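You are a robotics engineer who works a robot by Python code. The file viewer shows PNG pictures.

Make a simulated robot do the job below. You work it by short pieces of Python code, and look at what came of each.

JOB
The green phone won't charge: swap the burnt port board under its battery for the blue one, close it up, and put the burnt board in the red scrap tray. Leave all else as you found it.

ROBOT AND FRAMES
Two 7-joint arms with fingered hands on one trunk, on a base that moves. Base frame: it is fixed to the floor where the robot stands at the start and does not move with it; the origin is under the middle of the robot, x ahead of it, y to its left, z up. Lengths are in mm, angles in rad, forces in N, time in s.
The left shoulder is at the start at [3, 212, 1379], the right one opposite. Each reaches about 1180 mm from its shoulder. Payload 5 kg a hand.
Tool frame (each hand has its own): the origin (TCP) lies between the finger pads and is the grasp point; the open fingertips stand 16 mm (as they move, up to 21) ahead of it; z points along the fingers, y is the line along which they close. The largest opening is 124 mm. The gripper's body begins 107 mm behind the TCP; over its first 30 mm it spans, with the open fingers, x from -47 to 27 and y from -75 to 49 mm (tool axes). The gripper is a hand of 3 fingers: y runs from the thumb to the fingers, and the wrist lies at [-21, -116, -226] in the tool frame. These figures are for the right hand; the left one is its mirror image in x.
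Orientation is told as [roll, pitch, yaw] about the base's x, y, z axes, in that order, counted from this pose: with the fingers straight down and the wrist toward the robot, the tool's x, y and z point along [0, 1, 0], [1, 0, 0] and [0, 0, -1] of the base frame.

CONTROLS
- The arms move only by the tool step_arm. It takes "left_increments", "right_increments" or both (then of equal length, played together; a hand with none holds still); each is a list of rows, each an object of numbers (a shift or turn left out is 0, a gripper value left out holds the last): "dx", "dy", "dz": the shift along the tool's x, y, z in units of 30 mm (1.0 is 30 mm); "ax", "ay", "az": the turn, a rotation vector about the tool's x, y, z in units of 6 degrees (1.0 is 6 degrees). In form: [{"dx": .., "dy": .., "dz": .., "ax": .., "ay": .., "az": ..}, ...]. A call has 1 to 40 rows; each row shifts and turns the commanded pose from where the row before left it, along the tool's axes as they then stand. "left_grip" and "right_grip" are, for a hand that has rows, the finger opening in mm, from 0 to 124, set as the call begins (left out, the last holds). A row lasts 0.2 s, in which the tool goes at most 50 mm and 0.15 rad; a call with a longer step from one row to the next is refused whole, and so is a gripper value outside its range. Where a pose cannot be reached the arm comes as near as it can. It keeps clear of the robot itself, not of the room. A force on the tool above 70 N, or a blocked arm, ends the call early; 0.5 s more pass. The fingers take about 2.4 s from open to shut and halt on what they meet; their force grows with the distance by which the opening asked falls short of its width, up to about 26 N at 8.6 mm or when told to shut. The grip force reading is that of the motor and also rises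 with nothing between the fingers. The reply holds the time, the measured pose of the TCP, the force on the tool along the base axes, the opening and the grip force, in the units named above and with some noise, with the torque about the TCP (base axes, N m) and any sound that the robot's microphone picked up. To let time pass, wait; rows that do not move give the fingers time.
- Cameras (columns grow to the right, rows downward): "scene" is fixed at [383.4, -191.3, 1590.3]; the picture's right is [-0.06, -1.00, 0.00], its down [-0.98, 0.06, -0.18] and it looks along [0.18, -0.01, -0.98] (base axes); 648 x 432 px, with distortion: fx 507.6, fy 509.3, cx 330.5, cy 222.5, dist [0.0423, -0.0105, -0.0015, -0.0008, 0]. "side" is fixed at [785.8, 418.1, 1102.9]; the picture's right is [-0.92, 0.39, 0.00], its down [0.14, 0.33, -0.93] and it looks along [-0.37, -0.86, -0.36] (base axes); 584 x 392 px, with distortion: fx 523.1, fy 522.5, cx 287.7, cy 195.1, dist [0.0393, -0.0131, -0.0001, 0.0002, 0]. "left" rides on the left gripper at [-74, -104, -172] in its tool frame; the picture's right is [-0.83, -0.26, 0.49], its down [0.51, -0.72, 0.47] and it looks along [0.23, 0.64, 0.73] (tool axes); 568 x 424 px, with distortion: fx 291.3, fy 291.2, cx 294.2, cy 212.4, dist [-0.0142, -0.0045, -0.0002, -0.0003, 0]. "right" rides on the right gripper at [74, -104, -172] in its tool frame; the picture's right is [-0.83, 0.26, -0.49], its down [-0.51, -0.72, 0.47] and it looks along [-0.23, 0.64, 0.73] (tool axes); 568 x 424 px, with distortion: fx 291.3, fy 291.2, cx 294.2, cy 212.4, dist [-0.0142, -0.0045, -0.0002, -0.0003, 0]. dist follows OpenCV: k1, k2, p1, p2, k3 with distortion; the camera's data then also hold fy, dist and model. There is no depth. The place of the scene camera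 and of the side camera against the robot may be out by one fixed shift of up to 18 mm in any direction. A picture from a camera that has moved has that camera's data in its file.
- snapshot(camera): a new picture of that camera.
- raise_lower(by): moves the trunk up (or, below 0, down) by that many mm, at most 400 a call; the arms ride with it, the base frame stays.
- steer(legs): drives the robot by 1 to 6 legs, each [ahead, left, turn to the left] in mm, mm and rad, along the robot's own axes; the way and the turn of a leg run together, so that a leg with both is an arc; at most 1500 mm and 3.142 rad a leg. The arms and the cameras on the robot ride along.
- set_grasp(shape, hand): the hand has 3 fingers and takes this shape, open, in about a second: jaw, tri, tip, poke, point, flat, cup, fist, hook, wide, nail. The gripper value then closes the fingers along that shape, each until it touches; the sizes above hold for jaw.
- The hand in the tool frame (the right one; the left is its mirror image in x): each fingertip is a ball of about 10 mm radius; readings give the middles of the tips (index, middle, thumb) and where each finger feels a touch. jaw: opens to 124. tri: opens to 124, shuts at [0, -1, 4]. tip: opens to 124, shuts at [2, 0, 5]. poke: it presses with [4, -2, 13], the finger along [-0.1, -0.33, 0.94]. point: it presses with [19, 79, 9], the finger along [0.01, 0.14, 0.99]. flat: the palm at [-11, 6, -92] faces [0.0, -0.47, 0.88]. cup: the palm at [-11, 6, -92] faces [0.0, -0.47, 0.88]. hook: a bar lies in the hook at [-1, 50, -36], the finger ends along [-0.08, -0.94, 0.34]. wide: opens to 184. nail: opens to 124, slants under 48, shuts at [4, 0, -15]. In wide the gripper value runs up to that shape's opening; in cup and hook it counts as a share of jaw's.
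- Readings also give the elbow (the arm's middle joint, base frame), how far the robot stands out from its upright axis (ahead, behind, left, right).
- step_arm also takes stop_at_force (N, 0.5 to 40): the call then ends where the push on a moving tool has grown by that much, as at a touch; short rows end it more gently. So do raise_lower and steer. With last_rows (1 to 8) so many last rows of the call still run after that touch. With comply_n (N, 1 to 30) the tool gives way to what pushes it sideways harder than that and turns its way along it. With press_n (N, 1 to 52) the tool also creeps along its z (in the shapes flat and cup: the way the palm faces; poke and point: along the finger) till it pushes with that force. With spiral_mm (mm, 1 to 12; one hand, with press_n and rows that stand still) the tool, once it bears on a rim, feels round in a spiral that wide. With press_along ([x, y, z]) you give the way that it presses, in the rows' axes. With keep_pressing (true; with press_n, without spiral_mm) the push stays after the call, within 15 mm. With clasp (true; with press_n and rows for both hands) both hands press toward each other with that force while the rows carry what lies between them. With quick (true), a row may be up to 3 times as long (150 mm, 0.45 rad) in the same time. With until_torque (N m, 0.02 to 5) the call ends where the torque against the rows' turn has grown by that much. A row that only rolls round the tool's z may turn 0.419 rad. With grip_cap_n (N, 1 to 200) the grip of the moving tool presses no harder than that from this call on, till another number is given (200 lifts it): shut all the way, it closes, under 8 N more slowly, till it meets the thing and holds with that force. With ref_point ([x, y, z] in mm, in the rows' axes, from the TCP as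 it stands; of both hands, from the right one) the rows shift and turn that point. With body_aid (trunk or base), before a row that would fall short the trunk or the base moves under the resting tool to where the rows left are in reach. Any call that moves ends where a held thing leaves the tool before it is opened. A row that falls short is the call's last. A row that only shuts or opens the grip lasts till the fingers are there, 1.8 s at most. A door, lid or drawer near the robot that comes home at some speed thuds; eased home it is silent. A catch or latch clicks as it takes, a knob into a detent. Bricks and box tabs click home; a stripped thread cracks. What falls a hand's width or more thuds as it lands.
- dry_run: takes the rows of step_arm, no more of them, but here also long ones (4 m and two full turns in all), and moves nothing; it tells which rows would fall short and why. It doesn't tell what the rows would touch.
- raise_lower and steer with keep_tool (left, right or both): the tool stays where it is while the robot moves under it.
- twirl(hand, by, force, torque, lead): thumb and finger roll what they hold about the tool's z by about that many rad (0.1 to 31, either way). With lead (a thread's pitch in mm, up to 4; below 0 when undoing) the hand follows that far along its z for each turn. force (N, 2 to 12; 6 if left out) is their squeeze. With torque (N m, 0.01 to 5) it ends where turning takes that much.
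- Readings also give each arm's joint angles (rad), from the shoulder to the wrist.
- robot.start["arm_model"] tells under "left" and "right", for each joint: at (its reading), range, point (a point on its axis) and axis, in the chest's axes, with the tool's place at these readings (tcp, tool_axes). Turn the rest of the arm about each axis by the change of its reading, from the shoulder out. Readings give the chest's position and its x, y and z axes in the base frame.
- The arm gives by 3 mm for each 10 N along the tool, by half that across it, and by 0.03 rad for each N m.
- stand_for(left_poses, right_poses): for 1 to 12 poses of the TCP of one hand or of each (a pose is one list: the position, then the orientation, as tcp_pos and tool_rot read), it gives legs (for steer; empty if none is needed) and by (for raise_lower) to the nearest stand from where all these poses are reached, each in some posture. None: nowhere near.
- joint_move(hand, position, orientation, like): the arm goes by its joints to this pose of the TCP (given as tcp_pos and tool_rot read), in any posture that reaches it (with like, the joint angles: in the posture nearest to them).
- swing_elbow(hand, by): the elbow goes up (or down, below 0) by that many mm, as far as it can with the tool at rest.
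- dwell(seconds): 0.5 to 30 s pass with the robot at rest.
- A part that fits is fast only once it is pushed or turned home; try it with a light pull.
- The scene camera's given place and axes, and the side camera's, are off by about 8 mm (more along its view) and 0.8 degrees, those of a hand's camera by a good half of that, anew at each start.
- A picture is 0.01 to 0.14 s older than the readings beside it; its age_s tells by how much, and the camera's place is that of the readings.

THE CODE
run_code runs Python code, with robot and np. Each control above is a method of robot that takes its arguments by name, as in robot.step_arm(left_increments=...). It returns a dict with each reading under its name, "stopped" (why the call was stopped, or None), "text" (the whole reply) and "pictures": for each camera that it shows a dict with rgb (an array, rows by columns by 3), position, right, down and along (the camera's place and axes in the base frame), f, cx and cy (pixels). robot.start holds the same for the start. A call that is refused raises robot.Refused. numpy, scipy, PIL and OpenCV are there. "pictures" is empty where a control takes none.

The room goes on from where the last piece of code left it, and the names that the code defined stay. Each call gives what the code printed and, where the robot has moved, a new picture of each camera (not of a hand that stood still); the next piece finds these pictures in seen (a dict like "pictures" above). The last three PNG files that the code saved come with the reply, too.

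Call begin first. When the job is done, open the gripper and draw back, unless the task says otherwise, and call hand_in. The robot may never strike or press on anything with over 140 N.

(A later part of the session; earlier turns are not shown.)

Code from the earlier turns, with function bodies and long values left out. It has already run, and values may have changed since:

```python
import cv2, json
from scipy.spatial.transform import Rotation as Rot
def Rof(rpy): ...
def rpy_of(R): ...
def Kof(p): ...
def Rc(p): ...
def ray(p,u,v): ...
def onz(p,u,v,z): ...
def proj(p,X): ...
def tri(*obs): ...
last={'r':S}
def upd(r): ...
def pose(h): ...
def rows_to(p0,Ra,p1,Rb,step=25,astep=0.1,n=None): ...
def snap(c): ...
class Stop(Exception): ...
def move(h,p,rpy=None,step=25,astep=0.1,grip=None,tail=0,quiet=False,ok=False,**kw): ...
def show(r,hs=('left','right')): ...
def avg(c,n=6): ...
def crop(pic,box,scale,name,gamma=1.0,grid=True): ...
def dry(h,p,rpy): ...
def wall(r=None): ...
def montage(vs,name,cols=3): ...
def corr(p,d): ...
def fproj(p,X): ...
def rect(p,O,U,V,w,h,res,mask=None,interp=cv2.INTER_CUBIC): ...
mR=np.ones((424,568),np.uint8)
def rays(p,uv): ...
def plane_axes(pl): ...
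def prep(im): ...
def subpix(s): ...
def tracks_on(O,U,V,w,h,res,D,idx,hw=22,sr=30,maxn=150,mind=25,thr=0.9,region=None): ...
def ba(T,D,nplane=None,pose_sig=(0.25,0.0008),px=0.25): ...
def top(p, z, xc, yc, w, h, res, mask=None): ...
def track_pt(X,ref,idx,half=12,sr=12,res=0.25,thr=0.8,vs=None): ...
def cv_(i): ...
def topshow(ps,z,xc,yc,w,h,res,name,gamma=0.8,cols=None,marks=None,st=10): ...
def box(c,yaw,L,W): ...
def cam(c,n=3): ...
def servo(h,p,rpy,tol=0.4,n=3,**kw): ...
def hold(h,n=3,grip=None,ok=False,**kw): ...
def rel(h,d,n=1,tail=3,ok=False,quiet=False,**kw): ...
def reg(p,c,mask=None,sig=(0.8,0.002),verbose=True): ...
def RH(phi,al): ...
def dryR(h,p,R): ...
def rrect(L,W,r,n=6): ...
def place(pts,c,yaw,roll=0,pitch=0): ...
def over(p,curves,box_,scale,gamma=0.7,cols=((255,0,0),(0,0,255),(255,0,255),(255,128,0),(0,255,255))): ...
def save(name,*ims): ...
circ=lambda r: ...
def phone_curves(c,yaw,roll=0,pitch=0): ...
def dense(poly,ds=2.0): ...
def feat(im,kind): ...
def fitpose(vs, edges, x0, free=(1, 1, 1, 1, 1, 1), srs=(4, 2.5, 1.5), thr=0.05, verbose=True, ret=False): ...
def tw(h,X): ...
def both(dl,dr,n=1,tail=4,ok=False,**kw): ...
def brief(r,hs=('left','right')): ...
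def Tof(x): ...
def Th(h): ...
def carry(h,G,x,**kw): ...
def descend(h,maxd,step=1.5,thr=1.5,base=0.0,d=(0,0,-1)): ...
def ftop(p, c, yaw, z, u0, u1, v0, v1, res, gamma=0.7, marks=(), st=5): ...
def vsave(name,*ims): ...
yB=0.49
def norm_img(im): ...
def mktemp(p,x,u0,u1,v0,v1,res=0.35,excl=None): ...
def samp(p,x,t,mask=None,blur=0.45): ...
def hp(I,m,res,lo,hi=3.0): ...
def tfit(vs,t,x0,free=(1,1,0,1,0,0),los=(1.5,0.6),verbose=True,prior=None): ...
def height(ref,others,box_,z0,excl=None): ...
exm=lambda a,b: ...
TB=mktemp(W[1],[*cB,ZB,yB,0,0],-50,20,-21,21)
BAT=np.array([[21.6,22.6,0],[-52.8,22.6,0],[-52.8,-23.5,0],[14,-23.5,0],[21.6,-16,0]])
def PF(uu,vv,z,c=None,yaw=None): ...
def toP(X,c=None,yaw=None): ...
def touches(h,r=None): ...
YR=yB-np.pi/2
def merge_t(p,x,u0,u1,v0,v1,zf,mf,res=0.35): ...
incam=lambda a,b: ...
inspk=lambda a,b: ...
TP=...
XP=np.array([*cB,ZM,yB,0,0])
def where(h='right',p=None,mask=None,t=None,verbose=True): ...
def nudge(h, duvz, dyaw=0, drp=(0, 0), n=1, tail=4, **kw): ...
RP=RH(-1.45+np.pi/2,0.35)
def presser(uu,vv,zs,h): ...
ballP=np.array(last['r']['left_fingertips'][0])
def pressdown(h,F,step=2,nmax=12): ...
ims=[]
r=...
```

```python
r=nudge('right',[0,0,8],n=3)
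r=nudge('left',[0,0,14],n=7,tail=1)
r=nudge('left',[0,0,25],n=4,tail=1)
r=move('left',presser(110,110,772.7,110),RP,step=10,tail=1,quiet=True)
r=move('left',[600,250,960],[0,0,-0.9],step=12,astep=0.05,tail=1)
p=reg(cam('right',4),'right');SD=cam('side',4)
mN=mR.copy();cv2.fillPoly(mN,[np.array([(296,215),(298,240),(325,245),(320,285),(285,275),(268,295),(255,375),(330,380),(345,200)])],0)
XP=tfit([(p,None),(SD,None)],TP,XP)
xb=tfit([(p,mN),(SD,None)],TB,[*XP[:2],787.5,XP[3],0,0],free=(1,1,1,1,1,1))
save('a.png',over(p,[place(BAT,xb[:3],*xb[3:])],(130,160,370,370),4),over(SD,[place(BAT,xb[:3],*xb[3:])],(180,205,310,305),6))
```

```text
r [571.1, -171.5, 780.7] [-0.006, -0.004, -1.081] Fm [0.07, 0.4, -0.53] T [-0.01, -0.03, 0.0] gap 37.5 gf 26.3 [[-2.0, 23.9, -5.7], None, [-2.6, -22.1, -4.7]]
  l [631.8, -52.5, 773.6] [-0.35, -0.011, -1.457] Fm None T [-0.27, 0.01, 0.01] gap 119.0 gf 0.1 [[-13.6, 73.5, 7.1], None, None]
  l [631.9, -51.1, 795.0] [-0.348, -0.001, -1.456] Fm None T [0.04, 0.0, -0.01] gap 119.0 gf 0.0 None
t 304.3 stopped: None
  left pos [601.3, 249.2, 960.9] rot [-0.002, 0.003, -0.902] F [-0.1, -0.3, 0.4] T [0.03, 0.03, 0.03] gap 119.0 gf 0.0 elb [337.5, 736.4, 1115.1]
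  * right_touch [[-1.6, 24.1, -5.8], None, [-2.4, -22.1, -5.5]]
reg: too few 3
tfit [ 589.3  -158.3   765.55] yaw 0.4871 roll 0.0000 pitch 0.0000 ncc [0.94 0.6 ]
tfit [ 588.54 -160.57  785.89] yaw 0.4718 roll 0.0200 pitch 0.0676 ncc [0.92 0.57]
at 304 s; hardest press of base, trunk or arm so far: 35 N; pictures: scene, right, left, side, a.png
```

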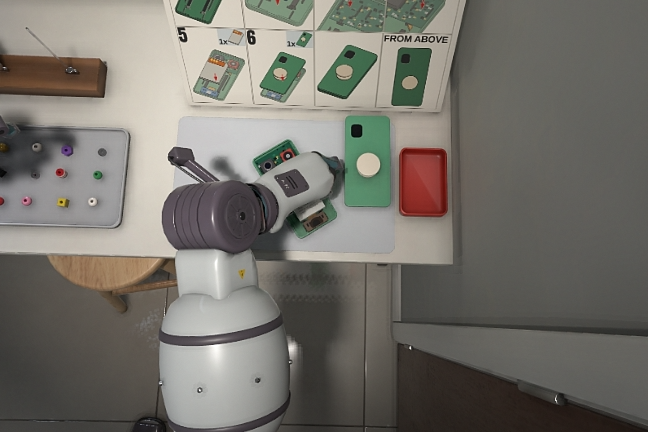

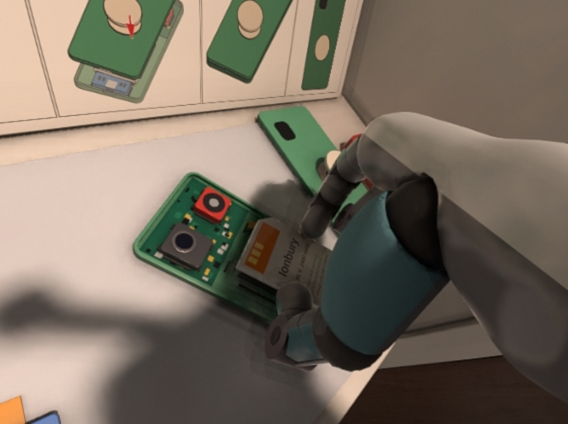

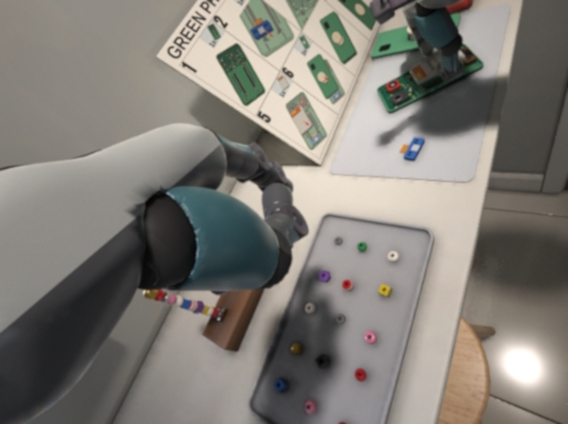

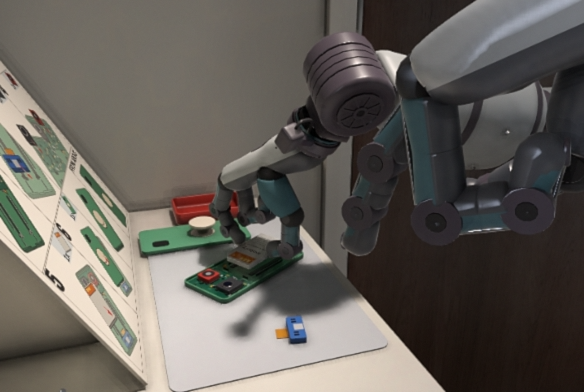

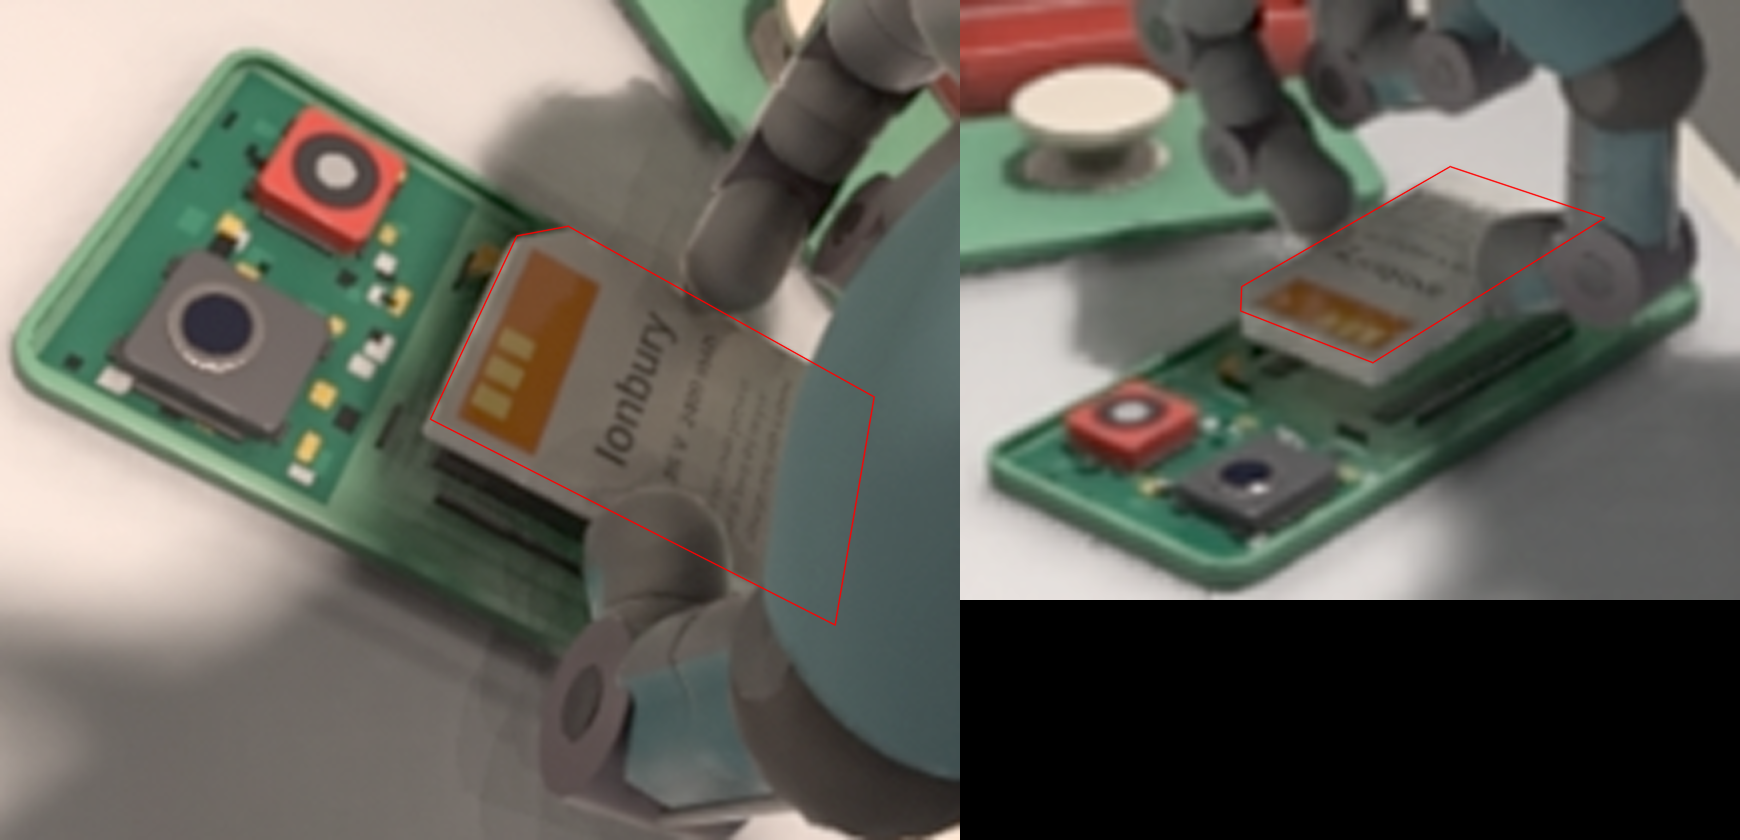

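```python
r=nudge('right',[0,0,18],n=4,tail=0)
BR=np.array([671,-27.])
r=move('right',[BR[0],BR[1],800],[0,0,YR],step=10,tail=2);print(wall())
r=move('right',[BR[0],BR[1],771],[0,0,YR],step=5,tail=3)
p=cam('right',3)
xb=tfit([(p,mN)],TB,[*(pose('right')[0][:2]+19.5*np.array([np.cos(yB),np.sin(yB)])),776,0.472,0.02,0.07],free=(1,1,1,1,1,1))
crop(p,(130,130,370,370),4,'a.png',0.6)
```

```text
r [570.9, -171.8, 795.5] [-0.008, -0.002, -1.081] Fm None T [0.01, -0.04, 0.03] gap 37.5 gf 25.7 [[-1.5, 24.4, -4.2], None, [-3.2, -22.1, -5.0]]
t 309.7 stopped: None
  right pos [671.5, -26.2, 799.4] rot [0.006, 0.003, -1.085] F [0.1, -0.1, -0.4] T [0.03, 0.0, 0.01] gap 37.5 gf 26.2 elb [172.8, -59.2, 972.4]
  * left_mean force [-0.3, 0.16, -0.28]
  * right_mean force [0.4, 0.22, 0.02]
  * right_touch [[-2.8, 23.9, -4.8], None, [-2.9, -22.3, -4.7]]
221.35200000000003
t 311.5 stopped: None
  right pos [670.6, -27.9, 772.8] rot [-0.001, -0.004, -1.084] F [-0.3, 0.8, -0.1] T [0.03, 0.03, 0.03] gap 37.5 gf 26.0 elb [172.0, -59.5, 971.3]
  * left_mean force [0.03, -0.06, 0.05]
  * right_mean force [-0.03, 0.43, -0.46]
  * right_touch [[-2.4, 24.5, -5.7], None, [-2.6, -21.9, -5.2]]
tfit [685.61  -5.98 792.35] yaw 0.4102 roll 0.1434 pitch -0.1670 ncc [0.85]
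at 312 s; hardest press of base, trunk or arm so far: 35 N; pictures: scene, right, side, a.png
```

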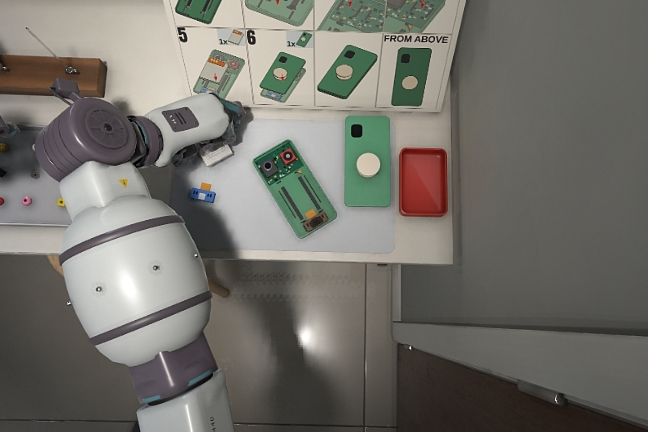

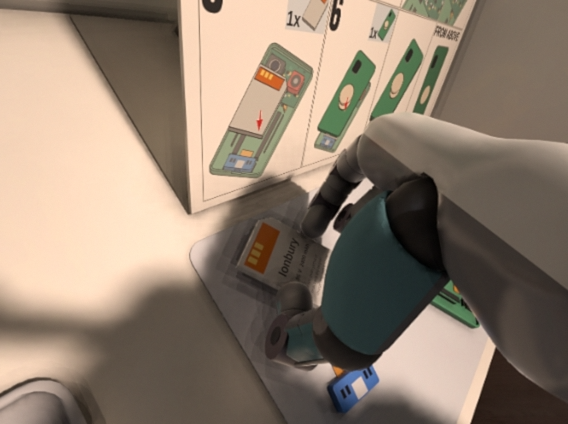

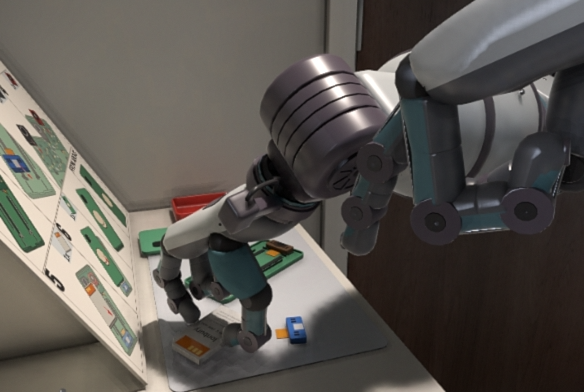

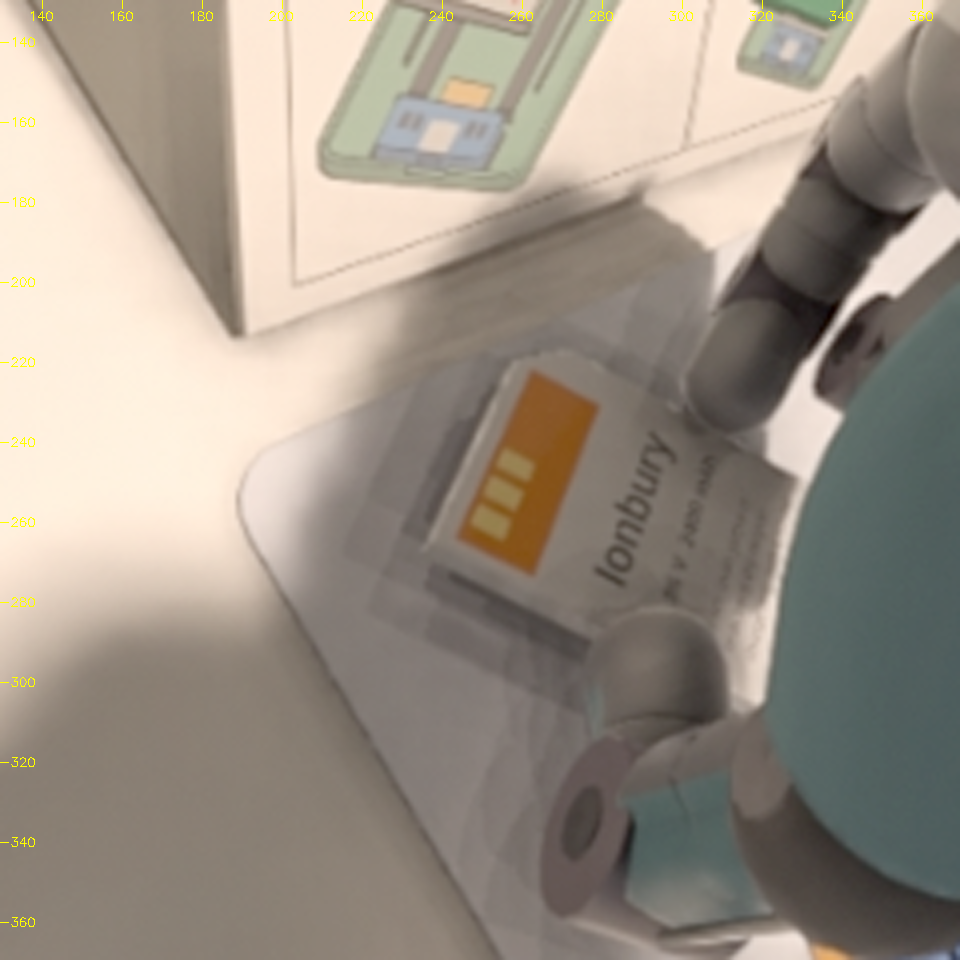

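```python
r=nudge('right',[0,0,-6],n=3)
for k in range(7):
    r=nudge('right',[0,0,-1.3])
    if r['right_mean force'][2]>1.2: break
BAT_REST=pose('right');PB_rest=cam('right',3)
r=hold('right',6,grip=48,ok=True)
r=nudge('right',[0,0,12],n=4,tail=2)
r=nudge('right',[0,0,30],n=4,tail=2)
```

```text
r [671.5, -27.9, 765.5] [0.001, -0.004, -1.084] Fm [-0.08, -0.36, -0.37] T [-0.02, -0.01, 0.01] gap 37.5 gf 26.0 [[-3.6, 23.9, -4.9], None, [-2.3, -22.7, -5.6]]
  r [671.6, -27.3, 766.3] [-0.001, -0.004, -1.084] Fm [-0.36, 0.28, -0.48] T [0.04, 0.05, -0.02] gap 37.5 gf 25.3 [[-2.1, 23.7, -5.3], None, [-2.7, -22.2, -5.1]]
  r [671.5, -27.8, 763.2] [-0.001, -0.004, -1.084] Fm [-0.08, -0.05, -0.3] T [0.0, 0.02, 0.02] gap 37.5 gf 26.2 [[-3.0, 24.2, -4.9], None, [-2.6, -22.4, -4.7]]
  r [670.8, -28.5, 763.9] [0.001, -0.004, -1.084] Fm [0.23, 0.1, -0.41] T [-0.01, 0.03, 0.03] gap 37.5 gf 26.3 [[-3.0, 23.6, -5.0], None, [-2.1, -21.7, -4.9]]
  r [671.9, -27.2, 761.4] [0.001, -0.004, -1.086] Fm [0.16, -0.61, -0.21] T [-0.02, -0.02, 0.0] gap 37.5 gf 25.8 [[-2.4, 24.3, -5.7], None, [-2.2, -22.1, -4.8]]
  r [671.0, -27.4, 761.6] [0.001, -0.004, -1.086] Fm [0.13, -0.14, 0.5] T [-0.02, -0.04, 0.01] gap 37.5 gf 25.7 [[-1.5, 24.1, -5.6], None, [-1.9, -21.3, -4.8]]
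  r [670.9, -27.4, 761.1] [0.001, -0.005, -1.083] Fm [0.01, -0.08, 1.46] T [-0.05, -0.01, 0.01] gap 37.1 gf 26.2 [[-2.0, 23.4, -6.6], None, [-2.8, -21.8, -5.7]]
t 321.8 stopped: None
  right pos [670.4, -28.0, 759.6] rot [0.001, -0.003, -1.083] F [-0.3, -0.7, 0.3] T [-0.02, -0.02, 0.0] gap 48.1 gf 0.2 elb [175.3, -57.3, 969.5]
  * left_mean force [-0.08, -0.14, -0.07]
  * right_mean force [-0.06, -0.17, 0.42]
  tips [[2.1, 34.5, -14.8], [-13.4, -5.7, -56.6], [2.6, -33.6, -16.6]]
  r [672.3, -28.5, 770.9] [0.0, -0.003, -1.083] Fm [0.07, 0.23, 0.41] T [0.02, -0.01, 0.02] gap 48.1 gf 0.0 None
  r [673.1, -27.8, 801.2] [0.001, -0.003, -1.083] Fm [0.2, -0.22, 0.39] T [-0.02, 0.01, 0.0] gap 48.1 gf 0.0 None
at 324 s; hardest press of base, trunk or arm so far: 35 N; pictures: scene, right, side
```

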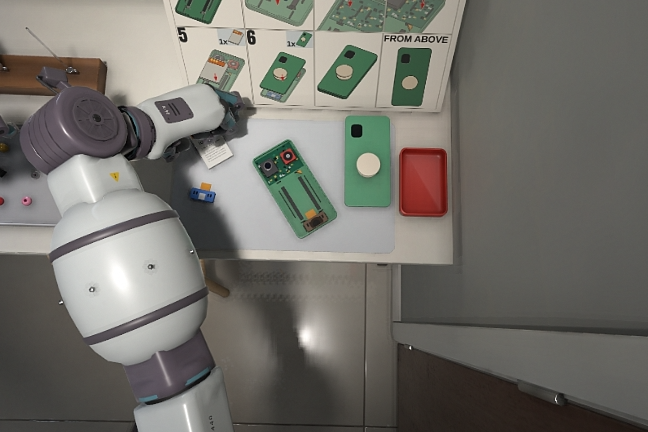

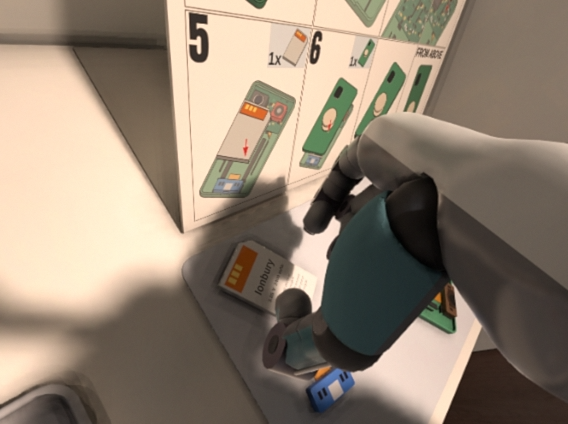

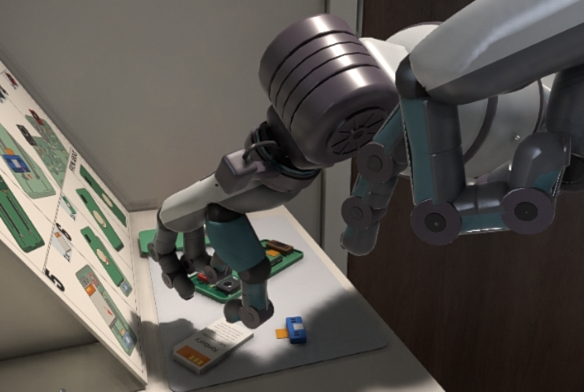

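```python
r=move('right',[610,-180,835],[0,0,-0.8],step=12,astep=0.05,quiet=True)
B=[]
for p,o in [([560,-285,825],[0,0,-0.6]),([535,-280,810],[0,0.1,-0.8]),([500,-255,800],[0,0,-1.08]),([515,-215,800],[0,0,-1.2])]:
    r=move('right',p,o,step=10,astep=0.05,tail=3,quiet=True);print(r['right_tcp_pos'],wall())
    B.append(reg(cam('right',4),'right'))
montage(B,'a.png',2)
SD=cam('side',6);SC=cam('scene',6)
```

```text
[562.1, -287.5, 824.9] -5.187000000000012
reg n 14 med px 0.07 shift near TCP [-0.12 -0.52 -1.07] rot mrad [-0.48  1.46  0.27]
[535.0, -279.1, 809.8] 12.479999999999961
reg: too few 1
[500.5, -254.5, 800.8] 46.900999999999954
reg: too few 0
[514.8, -216.5, 798.5] 80.93099999999998
reg: too few 1
at 336 s; hardest press of base, trunk or arm so far: 35 N; pictures: scene, right, side, a.png
```

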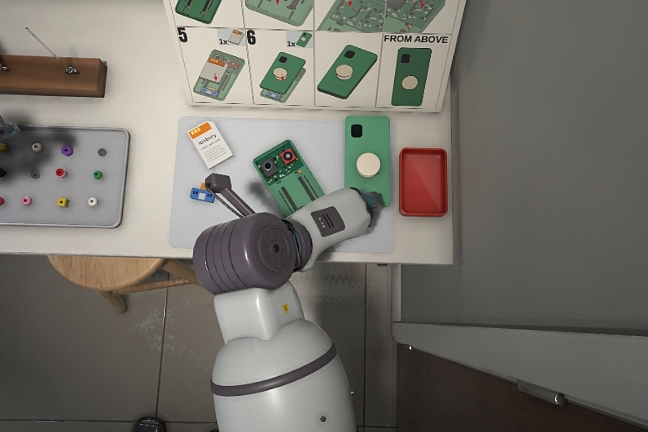

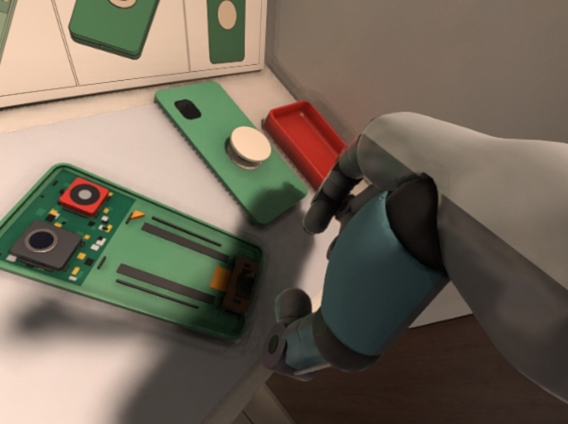

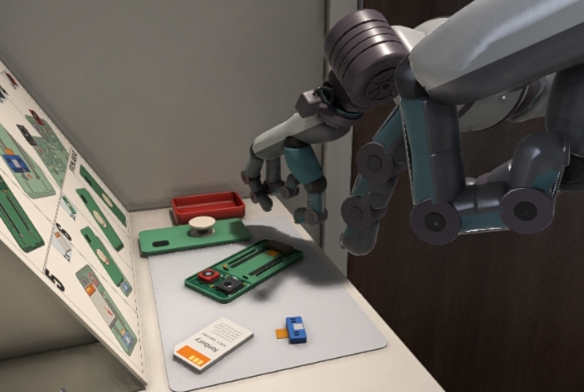

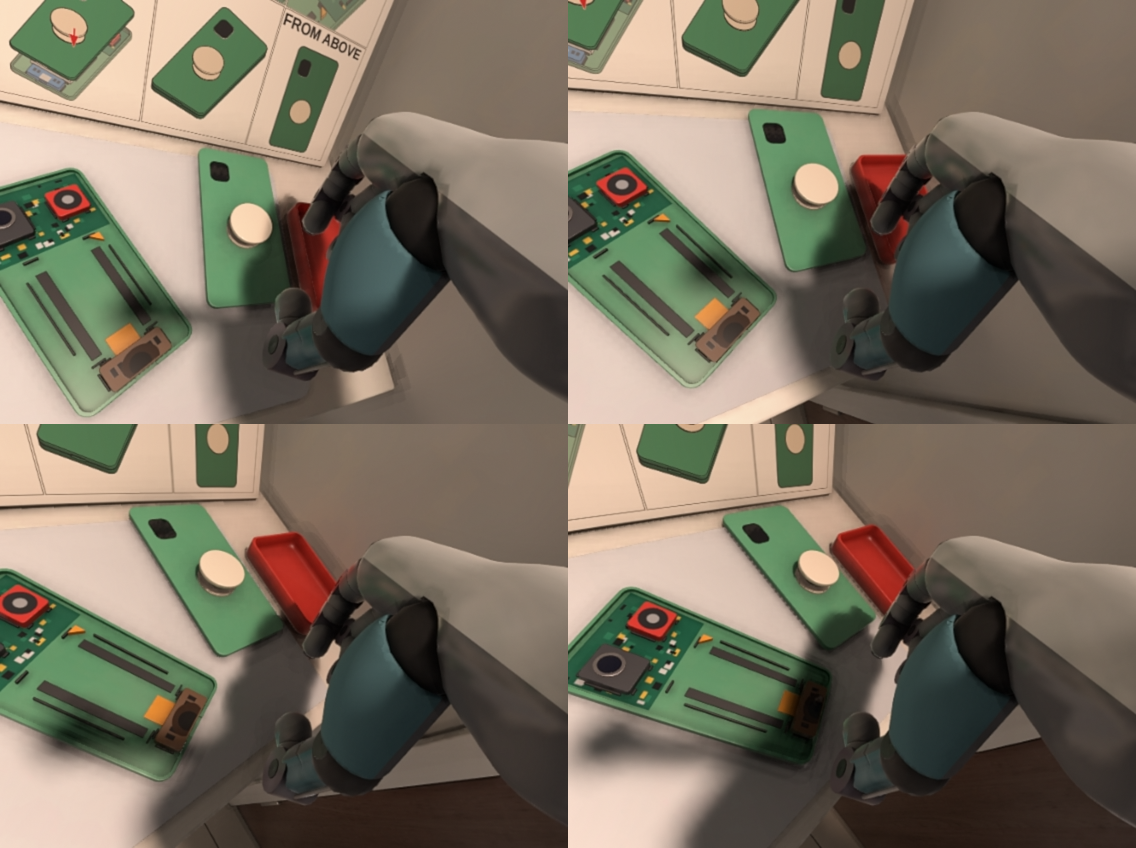

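```python
print(last['r']['right_elbow'],last['r']['right_joint angles'])
r=upd(robot.swing_elbow(hand='right',by=-40));show(r,('right',));print(wall(),r['right_joint angles'])
_move=move
def move(h,p,rpy=None,**kw):
    if h!='right': return _move(h,p,rpy,**kw)
    p0,Ra=pose(h);Rb=Ra if rpy is None else (Rof(rpy) if np.ndim(rpy)==1 else rpy);p=np.array(p,float)
    rv=Rot.from_matrix(Ra.T@Rb).as_rotvec();n=int(max(1,np.ceil(np.linalg.norm(p-p0)/45),np.ceil(np.linalg.norm(rv)/0.15)))
    for k in range(1,n+1):
        kk=dict(kw)
        if k<n: kk.update(quiet=True,tail=0)
        r=_move(h,p0+(p-p0)*k/n,Ra@Rot.from_rotvec(rv*k/n).as_matrix(),**kk)
        if any('leant' in s for s in r): show(r,(h,));raise Stop('leant')
        if r['stopped']: break
        if wall()<45: show(r,(h,));raise Stop('wall margin %.0f'%wall())
    return r
XP=tfit([(B[3],None),(B[0],None),(SD,None),(SC,None)],TP,XP)
xs=[tfit([(p,None)],TP,XP) for p in B]
vsave('a.png',*[ftop(p,x,x[3],765.2,-82,40,-40,40,0.1) for p,x in zip(B[:2],xs[:2])])
vsave('b.png',*[ftop(p,x,x[3],765.2,-82,40,-40,40,0.1) for p,x in zip(B[2:],xs[2:])])
```

```text
[15.9, -185.5, 967.1] [0.33, 0.473, -0.401, 1.773, -0.106, -1.632, 1.316]
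t 337.6 stopped: None
  right pos [514.4, -215.0, 799.5] rot [0.005, 0.003, -1.202] F [0.7, 0.5, -0.4] T [-0.02, 0.02, 0.01] gap 48.2 gf 0.0 elb [20.6, -94.9, 928.9]
171.95399999999998 [0.262, 0.258, -0.176, 1.773, -0.291, -1.585, 1.08]
tfit [ 589.37 -158.54  765.55] yaw 0.4898 roll 0.0000 pitch 0.0000 ncc [0.73 0.95 0.68 0.94]
tfit [ 589.42 -158.72  765.55] yaw 0.4897 roll 0.0000 pitch 0.0000 ncc [0.96]
tfit [ 589.25 -157.49  765.55] yaw 0.4914 roll 0.0000 pitch 0.0000 ncc [0.97]
tfit [ 589.1  -157.58  765.55] yaw 0.4885 roll 0.0000 pitch 0.0000 ncc [0.96]
tfit [ 589.37 -157.27  765.55] yaw 0.4883 roll 0.0000 pitch 0.0000 ncc [0.98]
at 338 s; hardest press of base, trunk or arm so far: 35 N; pictures: scene, side, a.png, b.png
```

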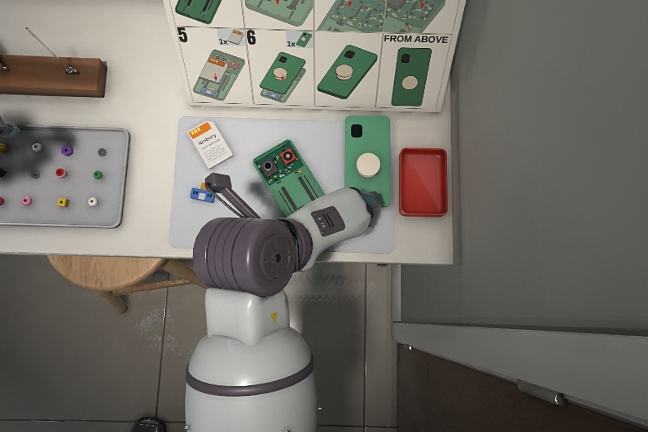

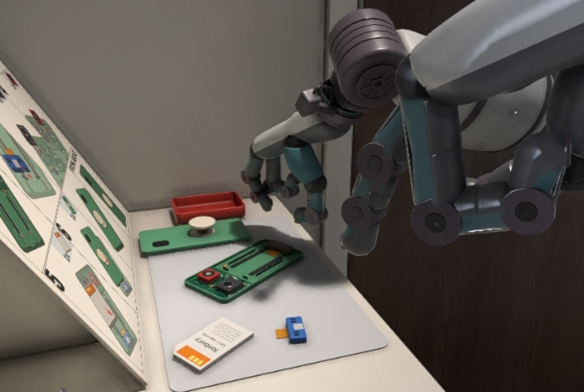

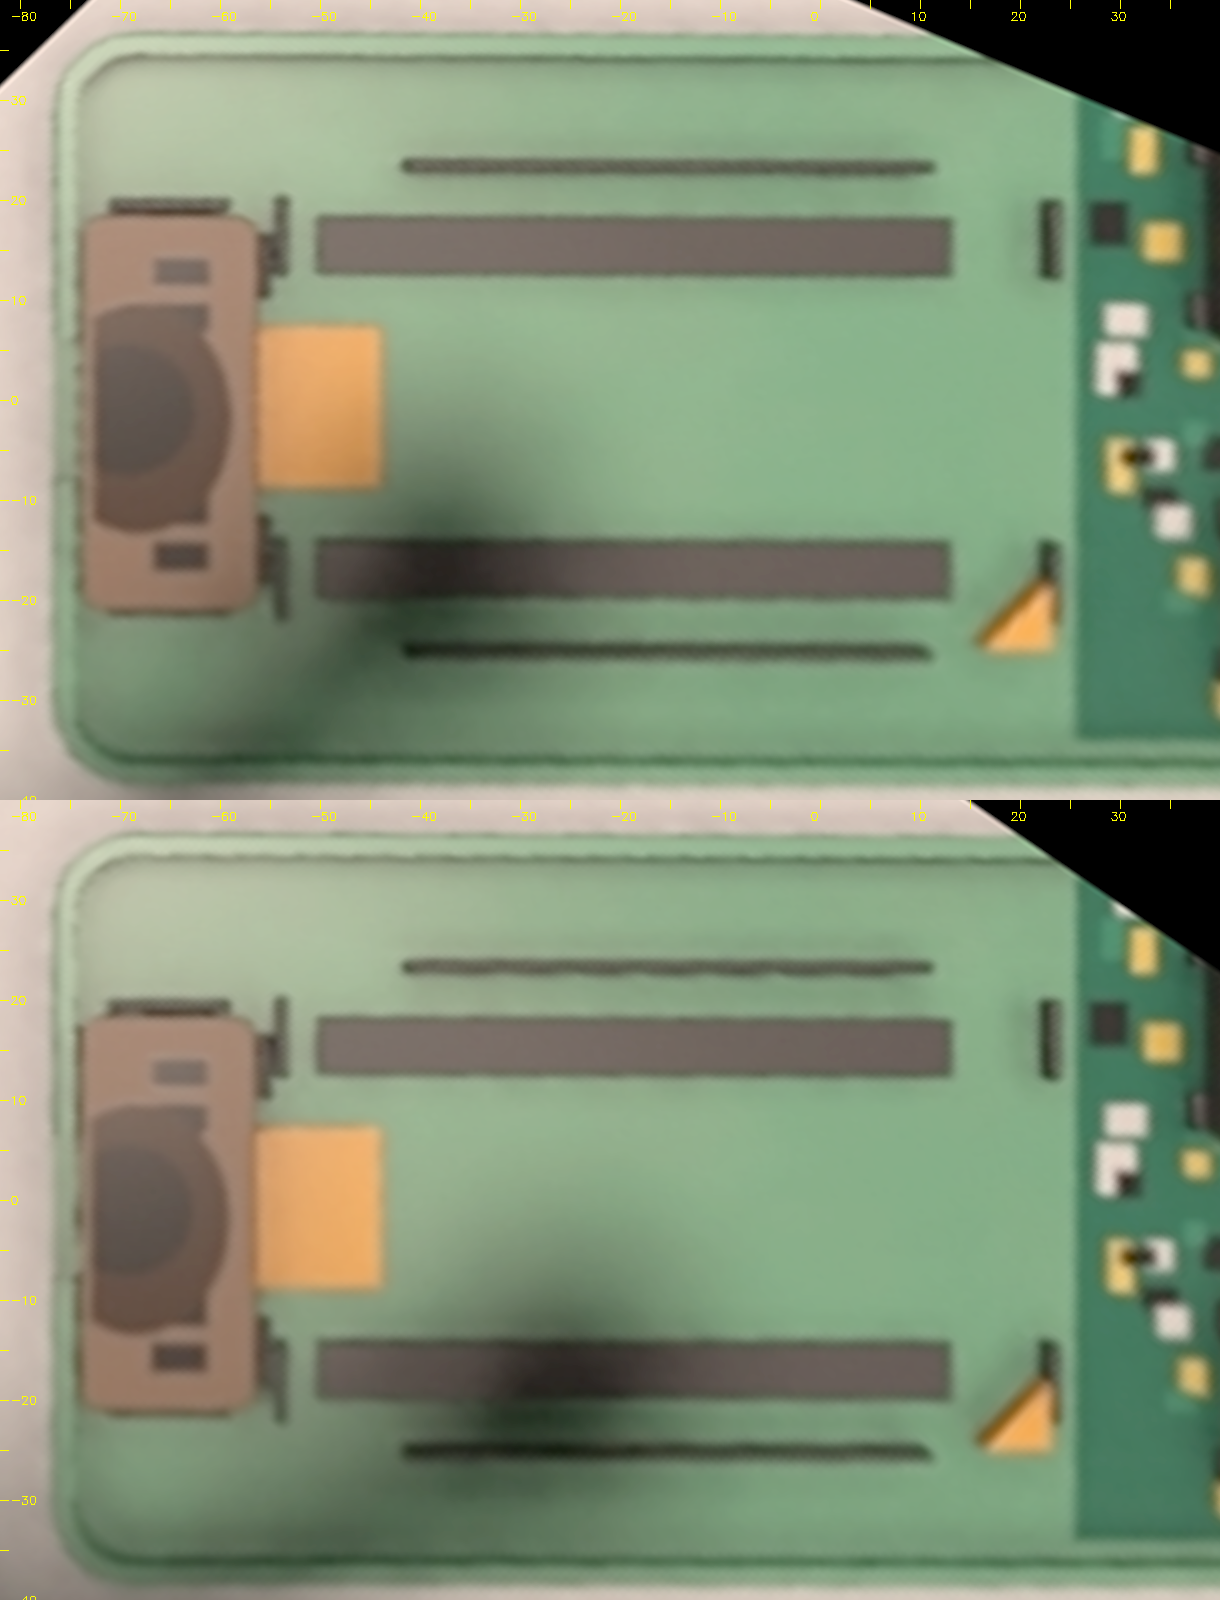

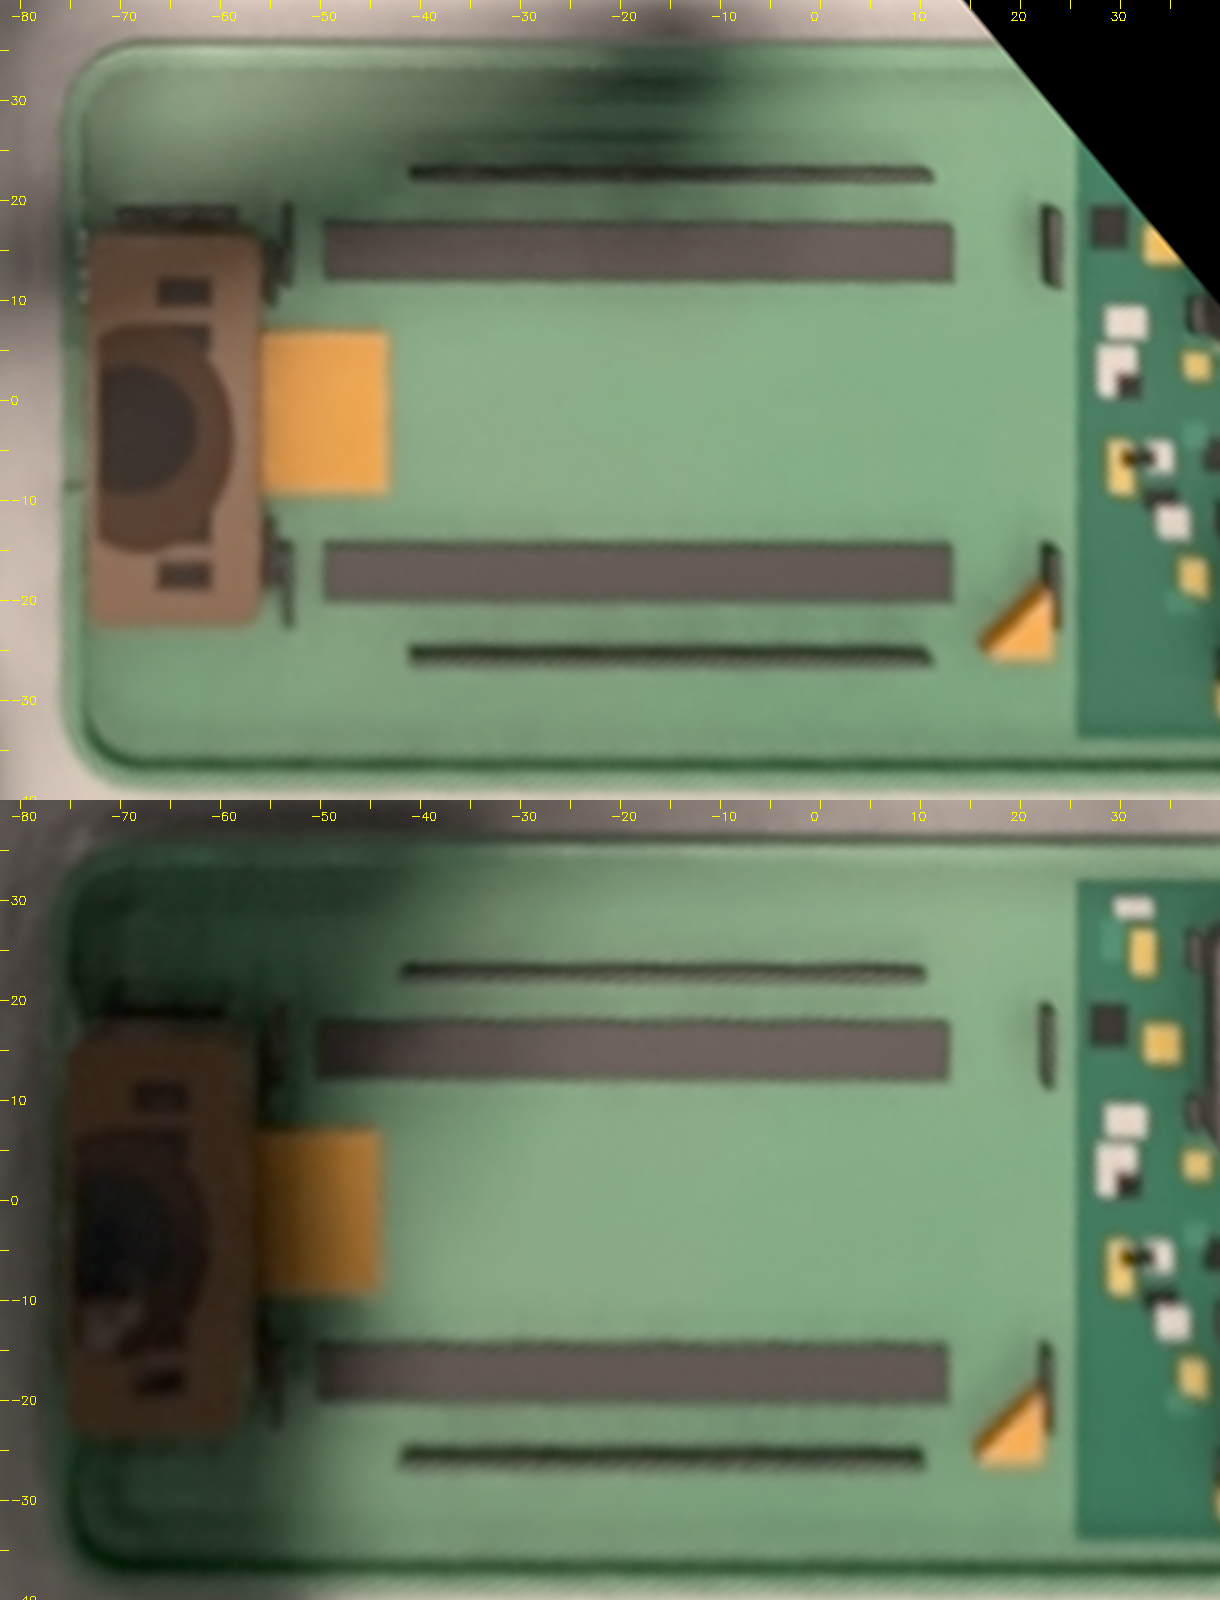

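```python
strip=lambda a,b:(a>-52)&(a<17)&(((b>10)&(b<20.8))|((b>-22.6)&(b<-11.8)))
mainb=lambda a,b:(a>24.8)&(a<36.5)&(b>-31)&(b<22)
TF=merge_t(B[0],xs[0],-53,37,-32,23,lambda a,b:np.where(a<20,-0.35,0.),lambda a,b:strip(a,b)|mainb(a,b))
for p,x in zip(B,xs):
    y=tfit([(p,None)],TF,x)
xs2=[tfit([(p,None)],TF,x,verbose=False) for p,x in zip(B,xs)]
BRD=rrect(17.2,38.6,2.5)
vsave('a.png',*[np.hstack([ftop(B[k],xs2[k],xs2[k][3],z,-80,-38,-25,25,0.06,marks=[BRD+[-64.8,-0.85,0]]) for k in ks]) for z,ks in ((772.2,(0,2)),(772.2,(1,3)))])
cB=XP[:2].copy();yB=XP[3];YR=yB-np.pi/2
r=hold('right',5,grip=41)
r=move('right',PF(-62.5,-0.85,790),[0,0,YR],step=8,astep=0.05,tail=2)
r=move('right',PF(-62.5,-0.85,774),[0,0,YR],step=4,tail=3)
```

```text
tfit [ 589.42 -158.72  765.55] yaw 0.4897 roll 0.0000 pitch 0.0000 ncc [1.]
tfit [ 589.28 -157.53  765.55] yaw 0.4924 roll 0.0000 pitch 0.0000 ncc [0.96]
tfit [ 589.23 -157.72  765.55] yaw 0.4897 roll 0.0000 pitch 0.0000 ncc [0.96]
tfit [ 589.49 -157.38  765.55] yaw 0.4911 roll 0.0000 pitch 0.0000 ncc [0.95]
t 339.1 stopped: None
  right pos [514.4, -215.0, 799.0] rot [0.003, 0.002, -1.202] F [0.4, -1.3, 1.1] T [0.0, 0.01, -0.01] gap 41.3 gf 0.1 elb [20.6, -94.9, 928.9]
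  * left_mean force [-0.09, 0.06, 0.08]
  * right_mean force [0.12, -0.11, 0.17]
  tips [[3.4, 30.7, -15.2], [-13.0, -3.8, -56.5], [2.7, -31.7, -17.1]]
t 340.7 stopped: None
  right pos [535.0, -189.4, 791.2] rot [-0.005, -0.003, -1.081] F [0.5, 0.6, 0.5] T [-0.02, -0.02, 0.0] gap 41.3 gf 0.0 elb [28.2, -90.3, 927.9]
  * left_mean force [-0.22, -0.21, 0.02]
  * right_mean force [0.0, 0.17, 0.18]
t 342.4 stopped: None
  right pos [534.6, -188.0, 773.8] rot [-0.002, 0.007, -1.08] F [0.1, 0.4, 0.2] T [-0.01, 0.0, 0.01] gap 41.3 gf 0.0 elb [24.0, -89.4, 927.0]
  * left_mean force [-0.07, 0.06, -0.17]
  * right_mean force [-0.17, -0.11, -0.07]
at 342 s; hardest press of base, trunk or arm so far: 35 N; pictures: scene, right, side, a.png
```

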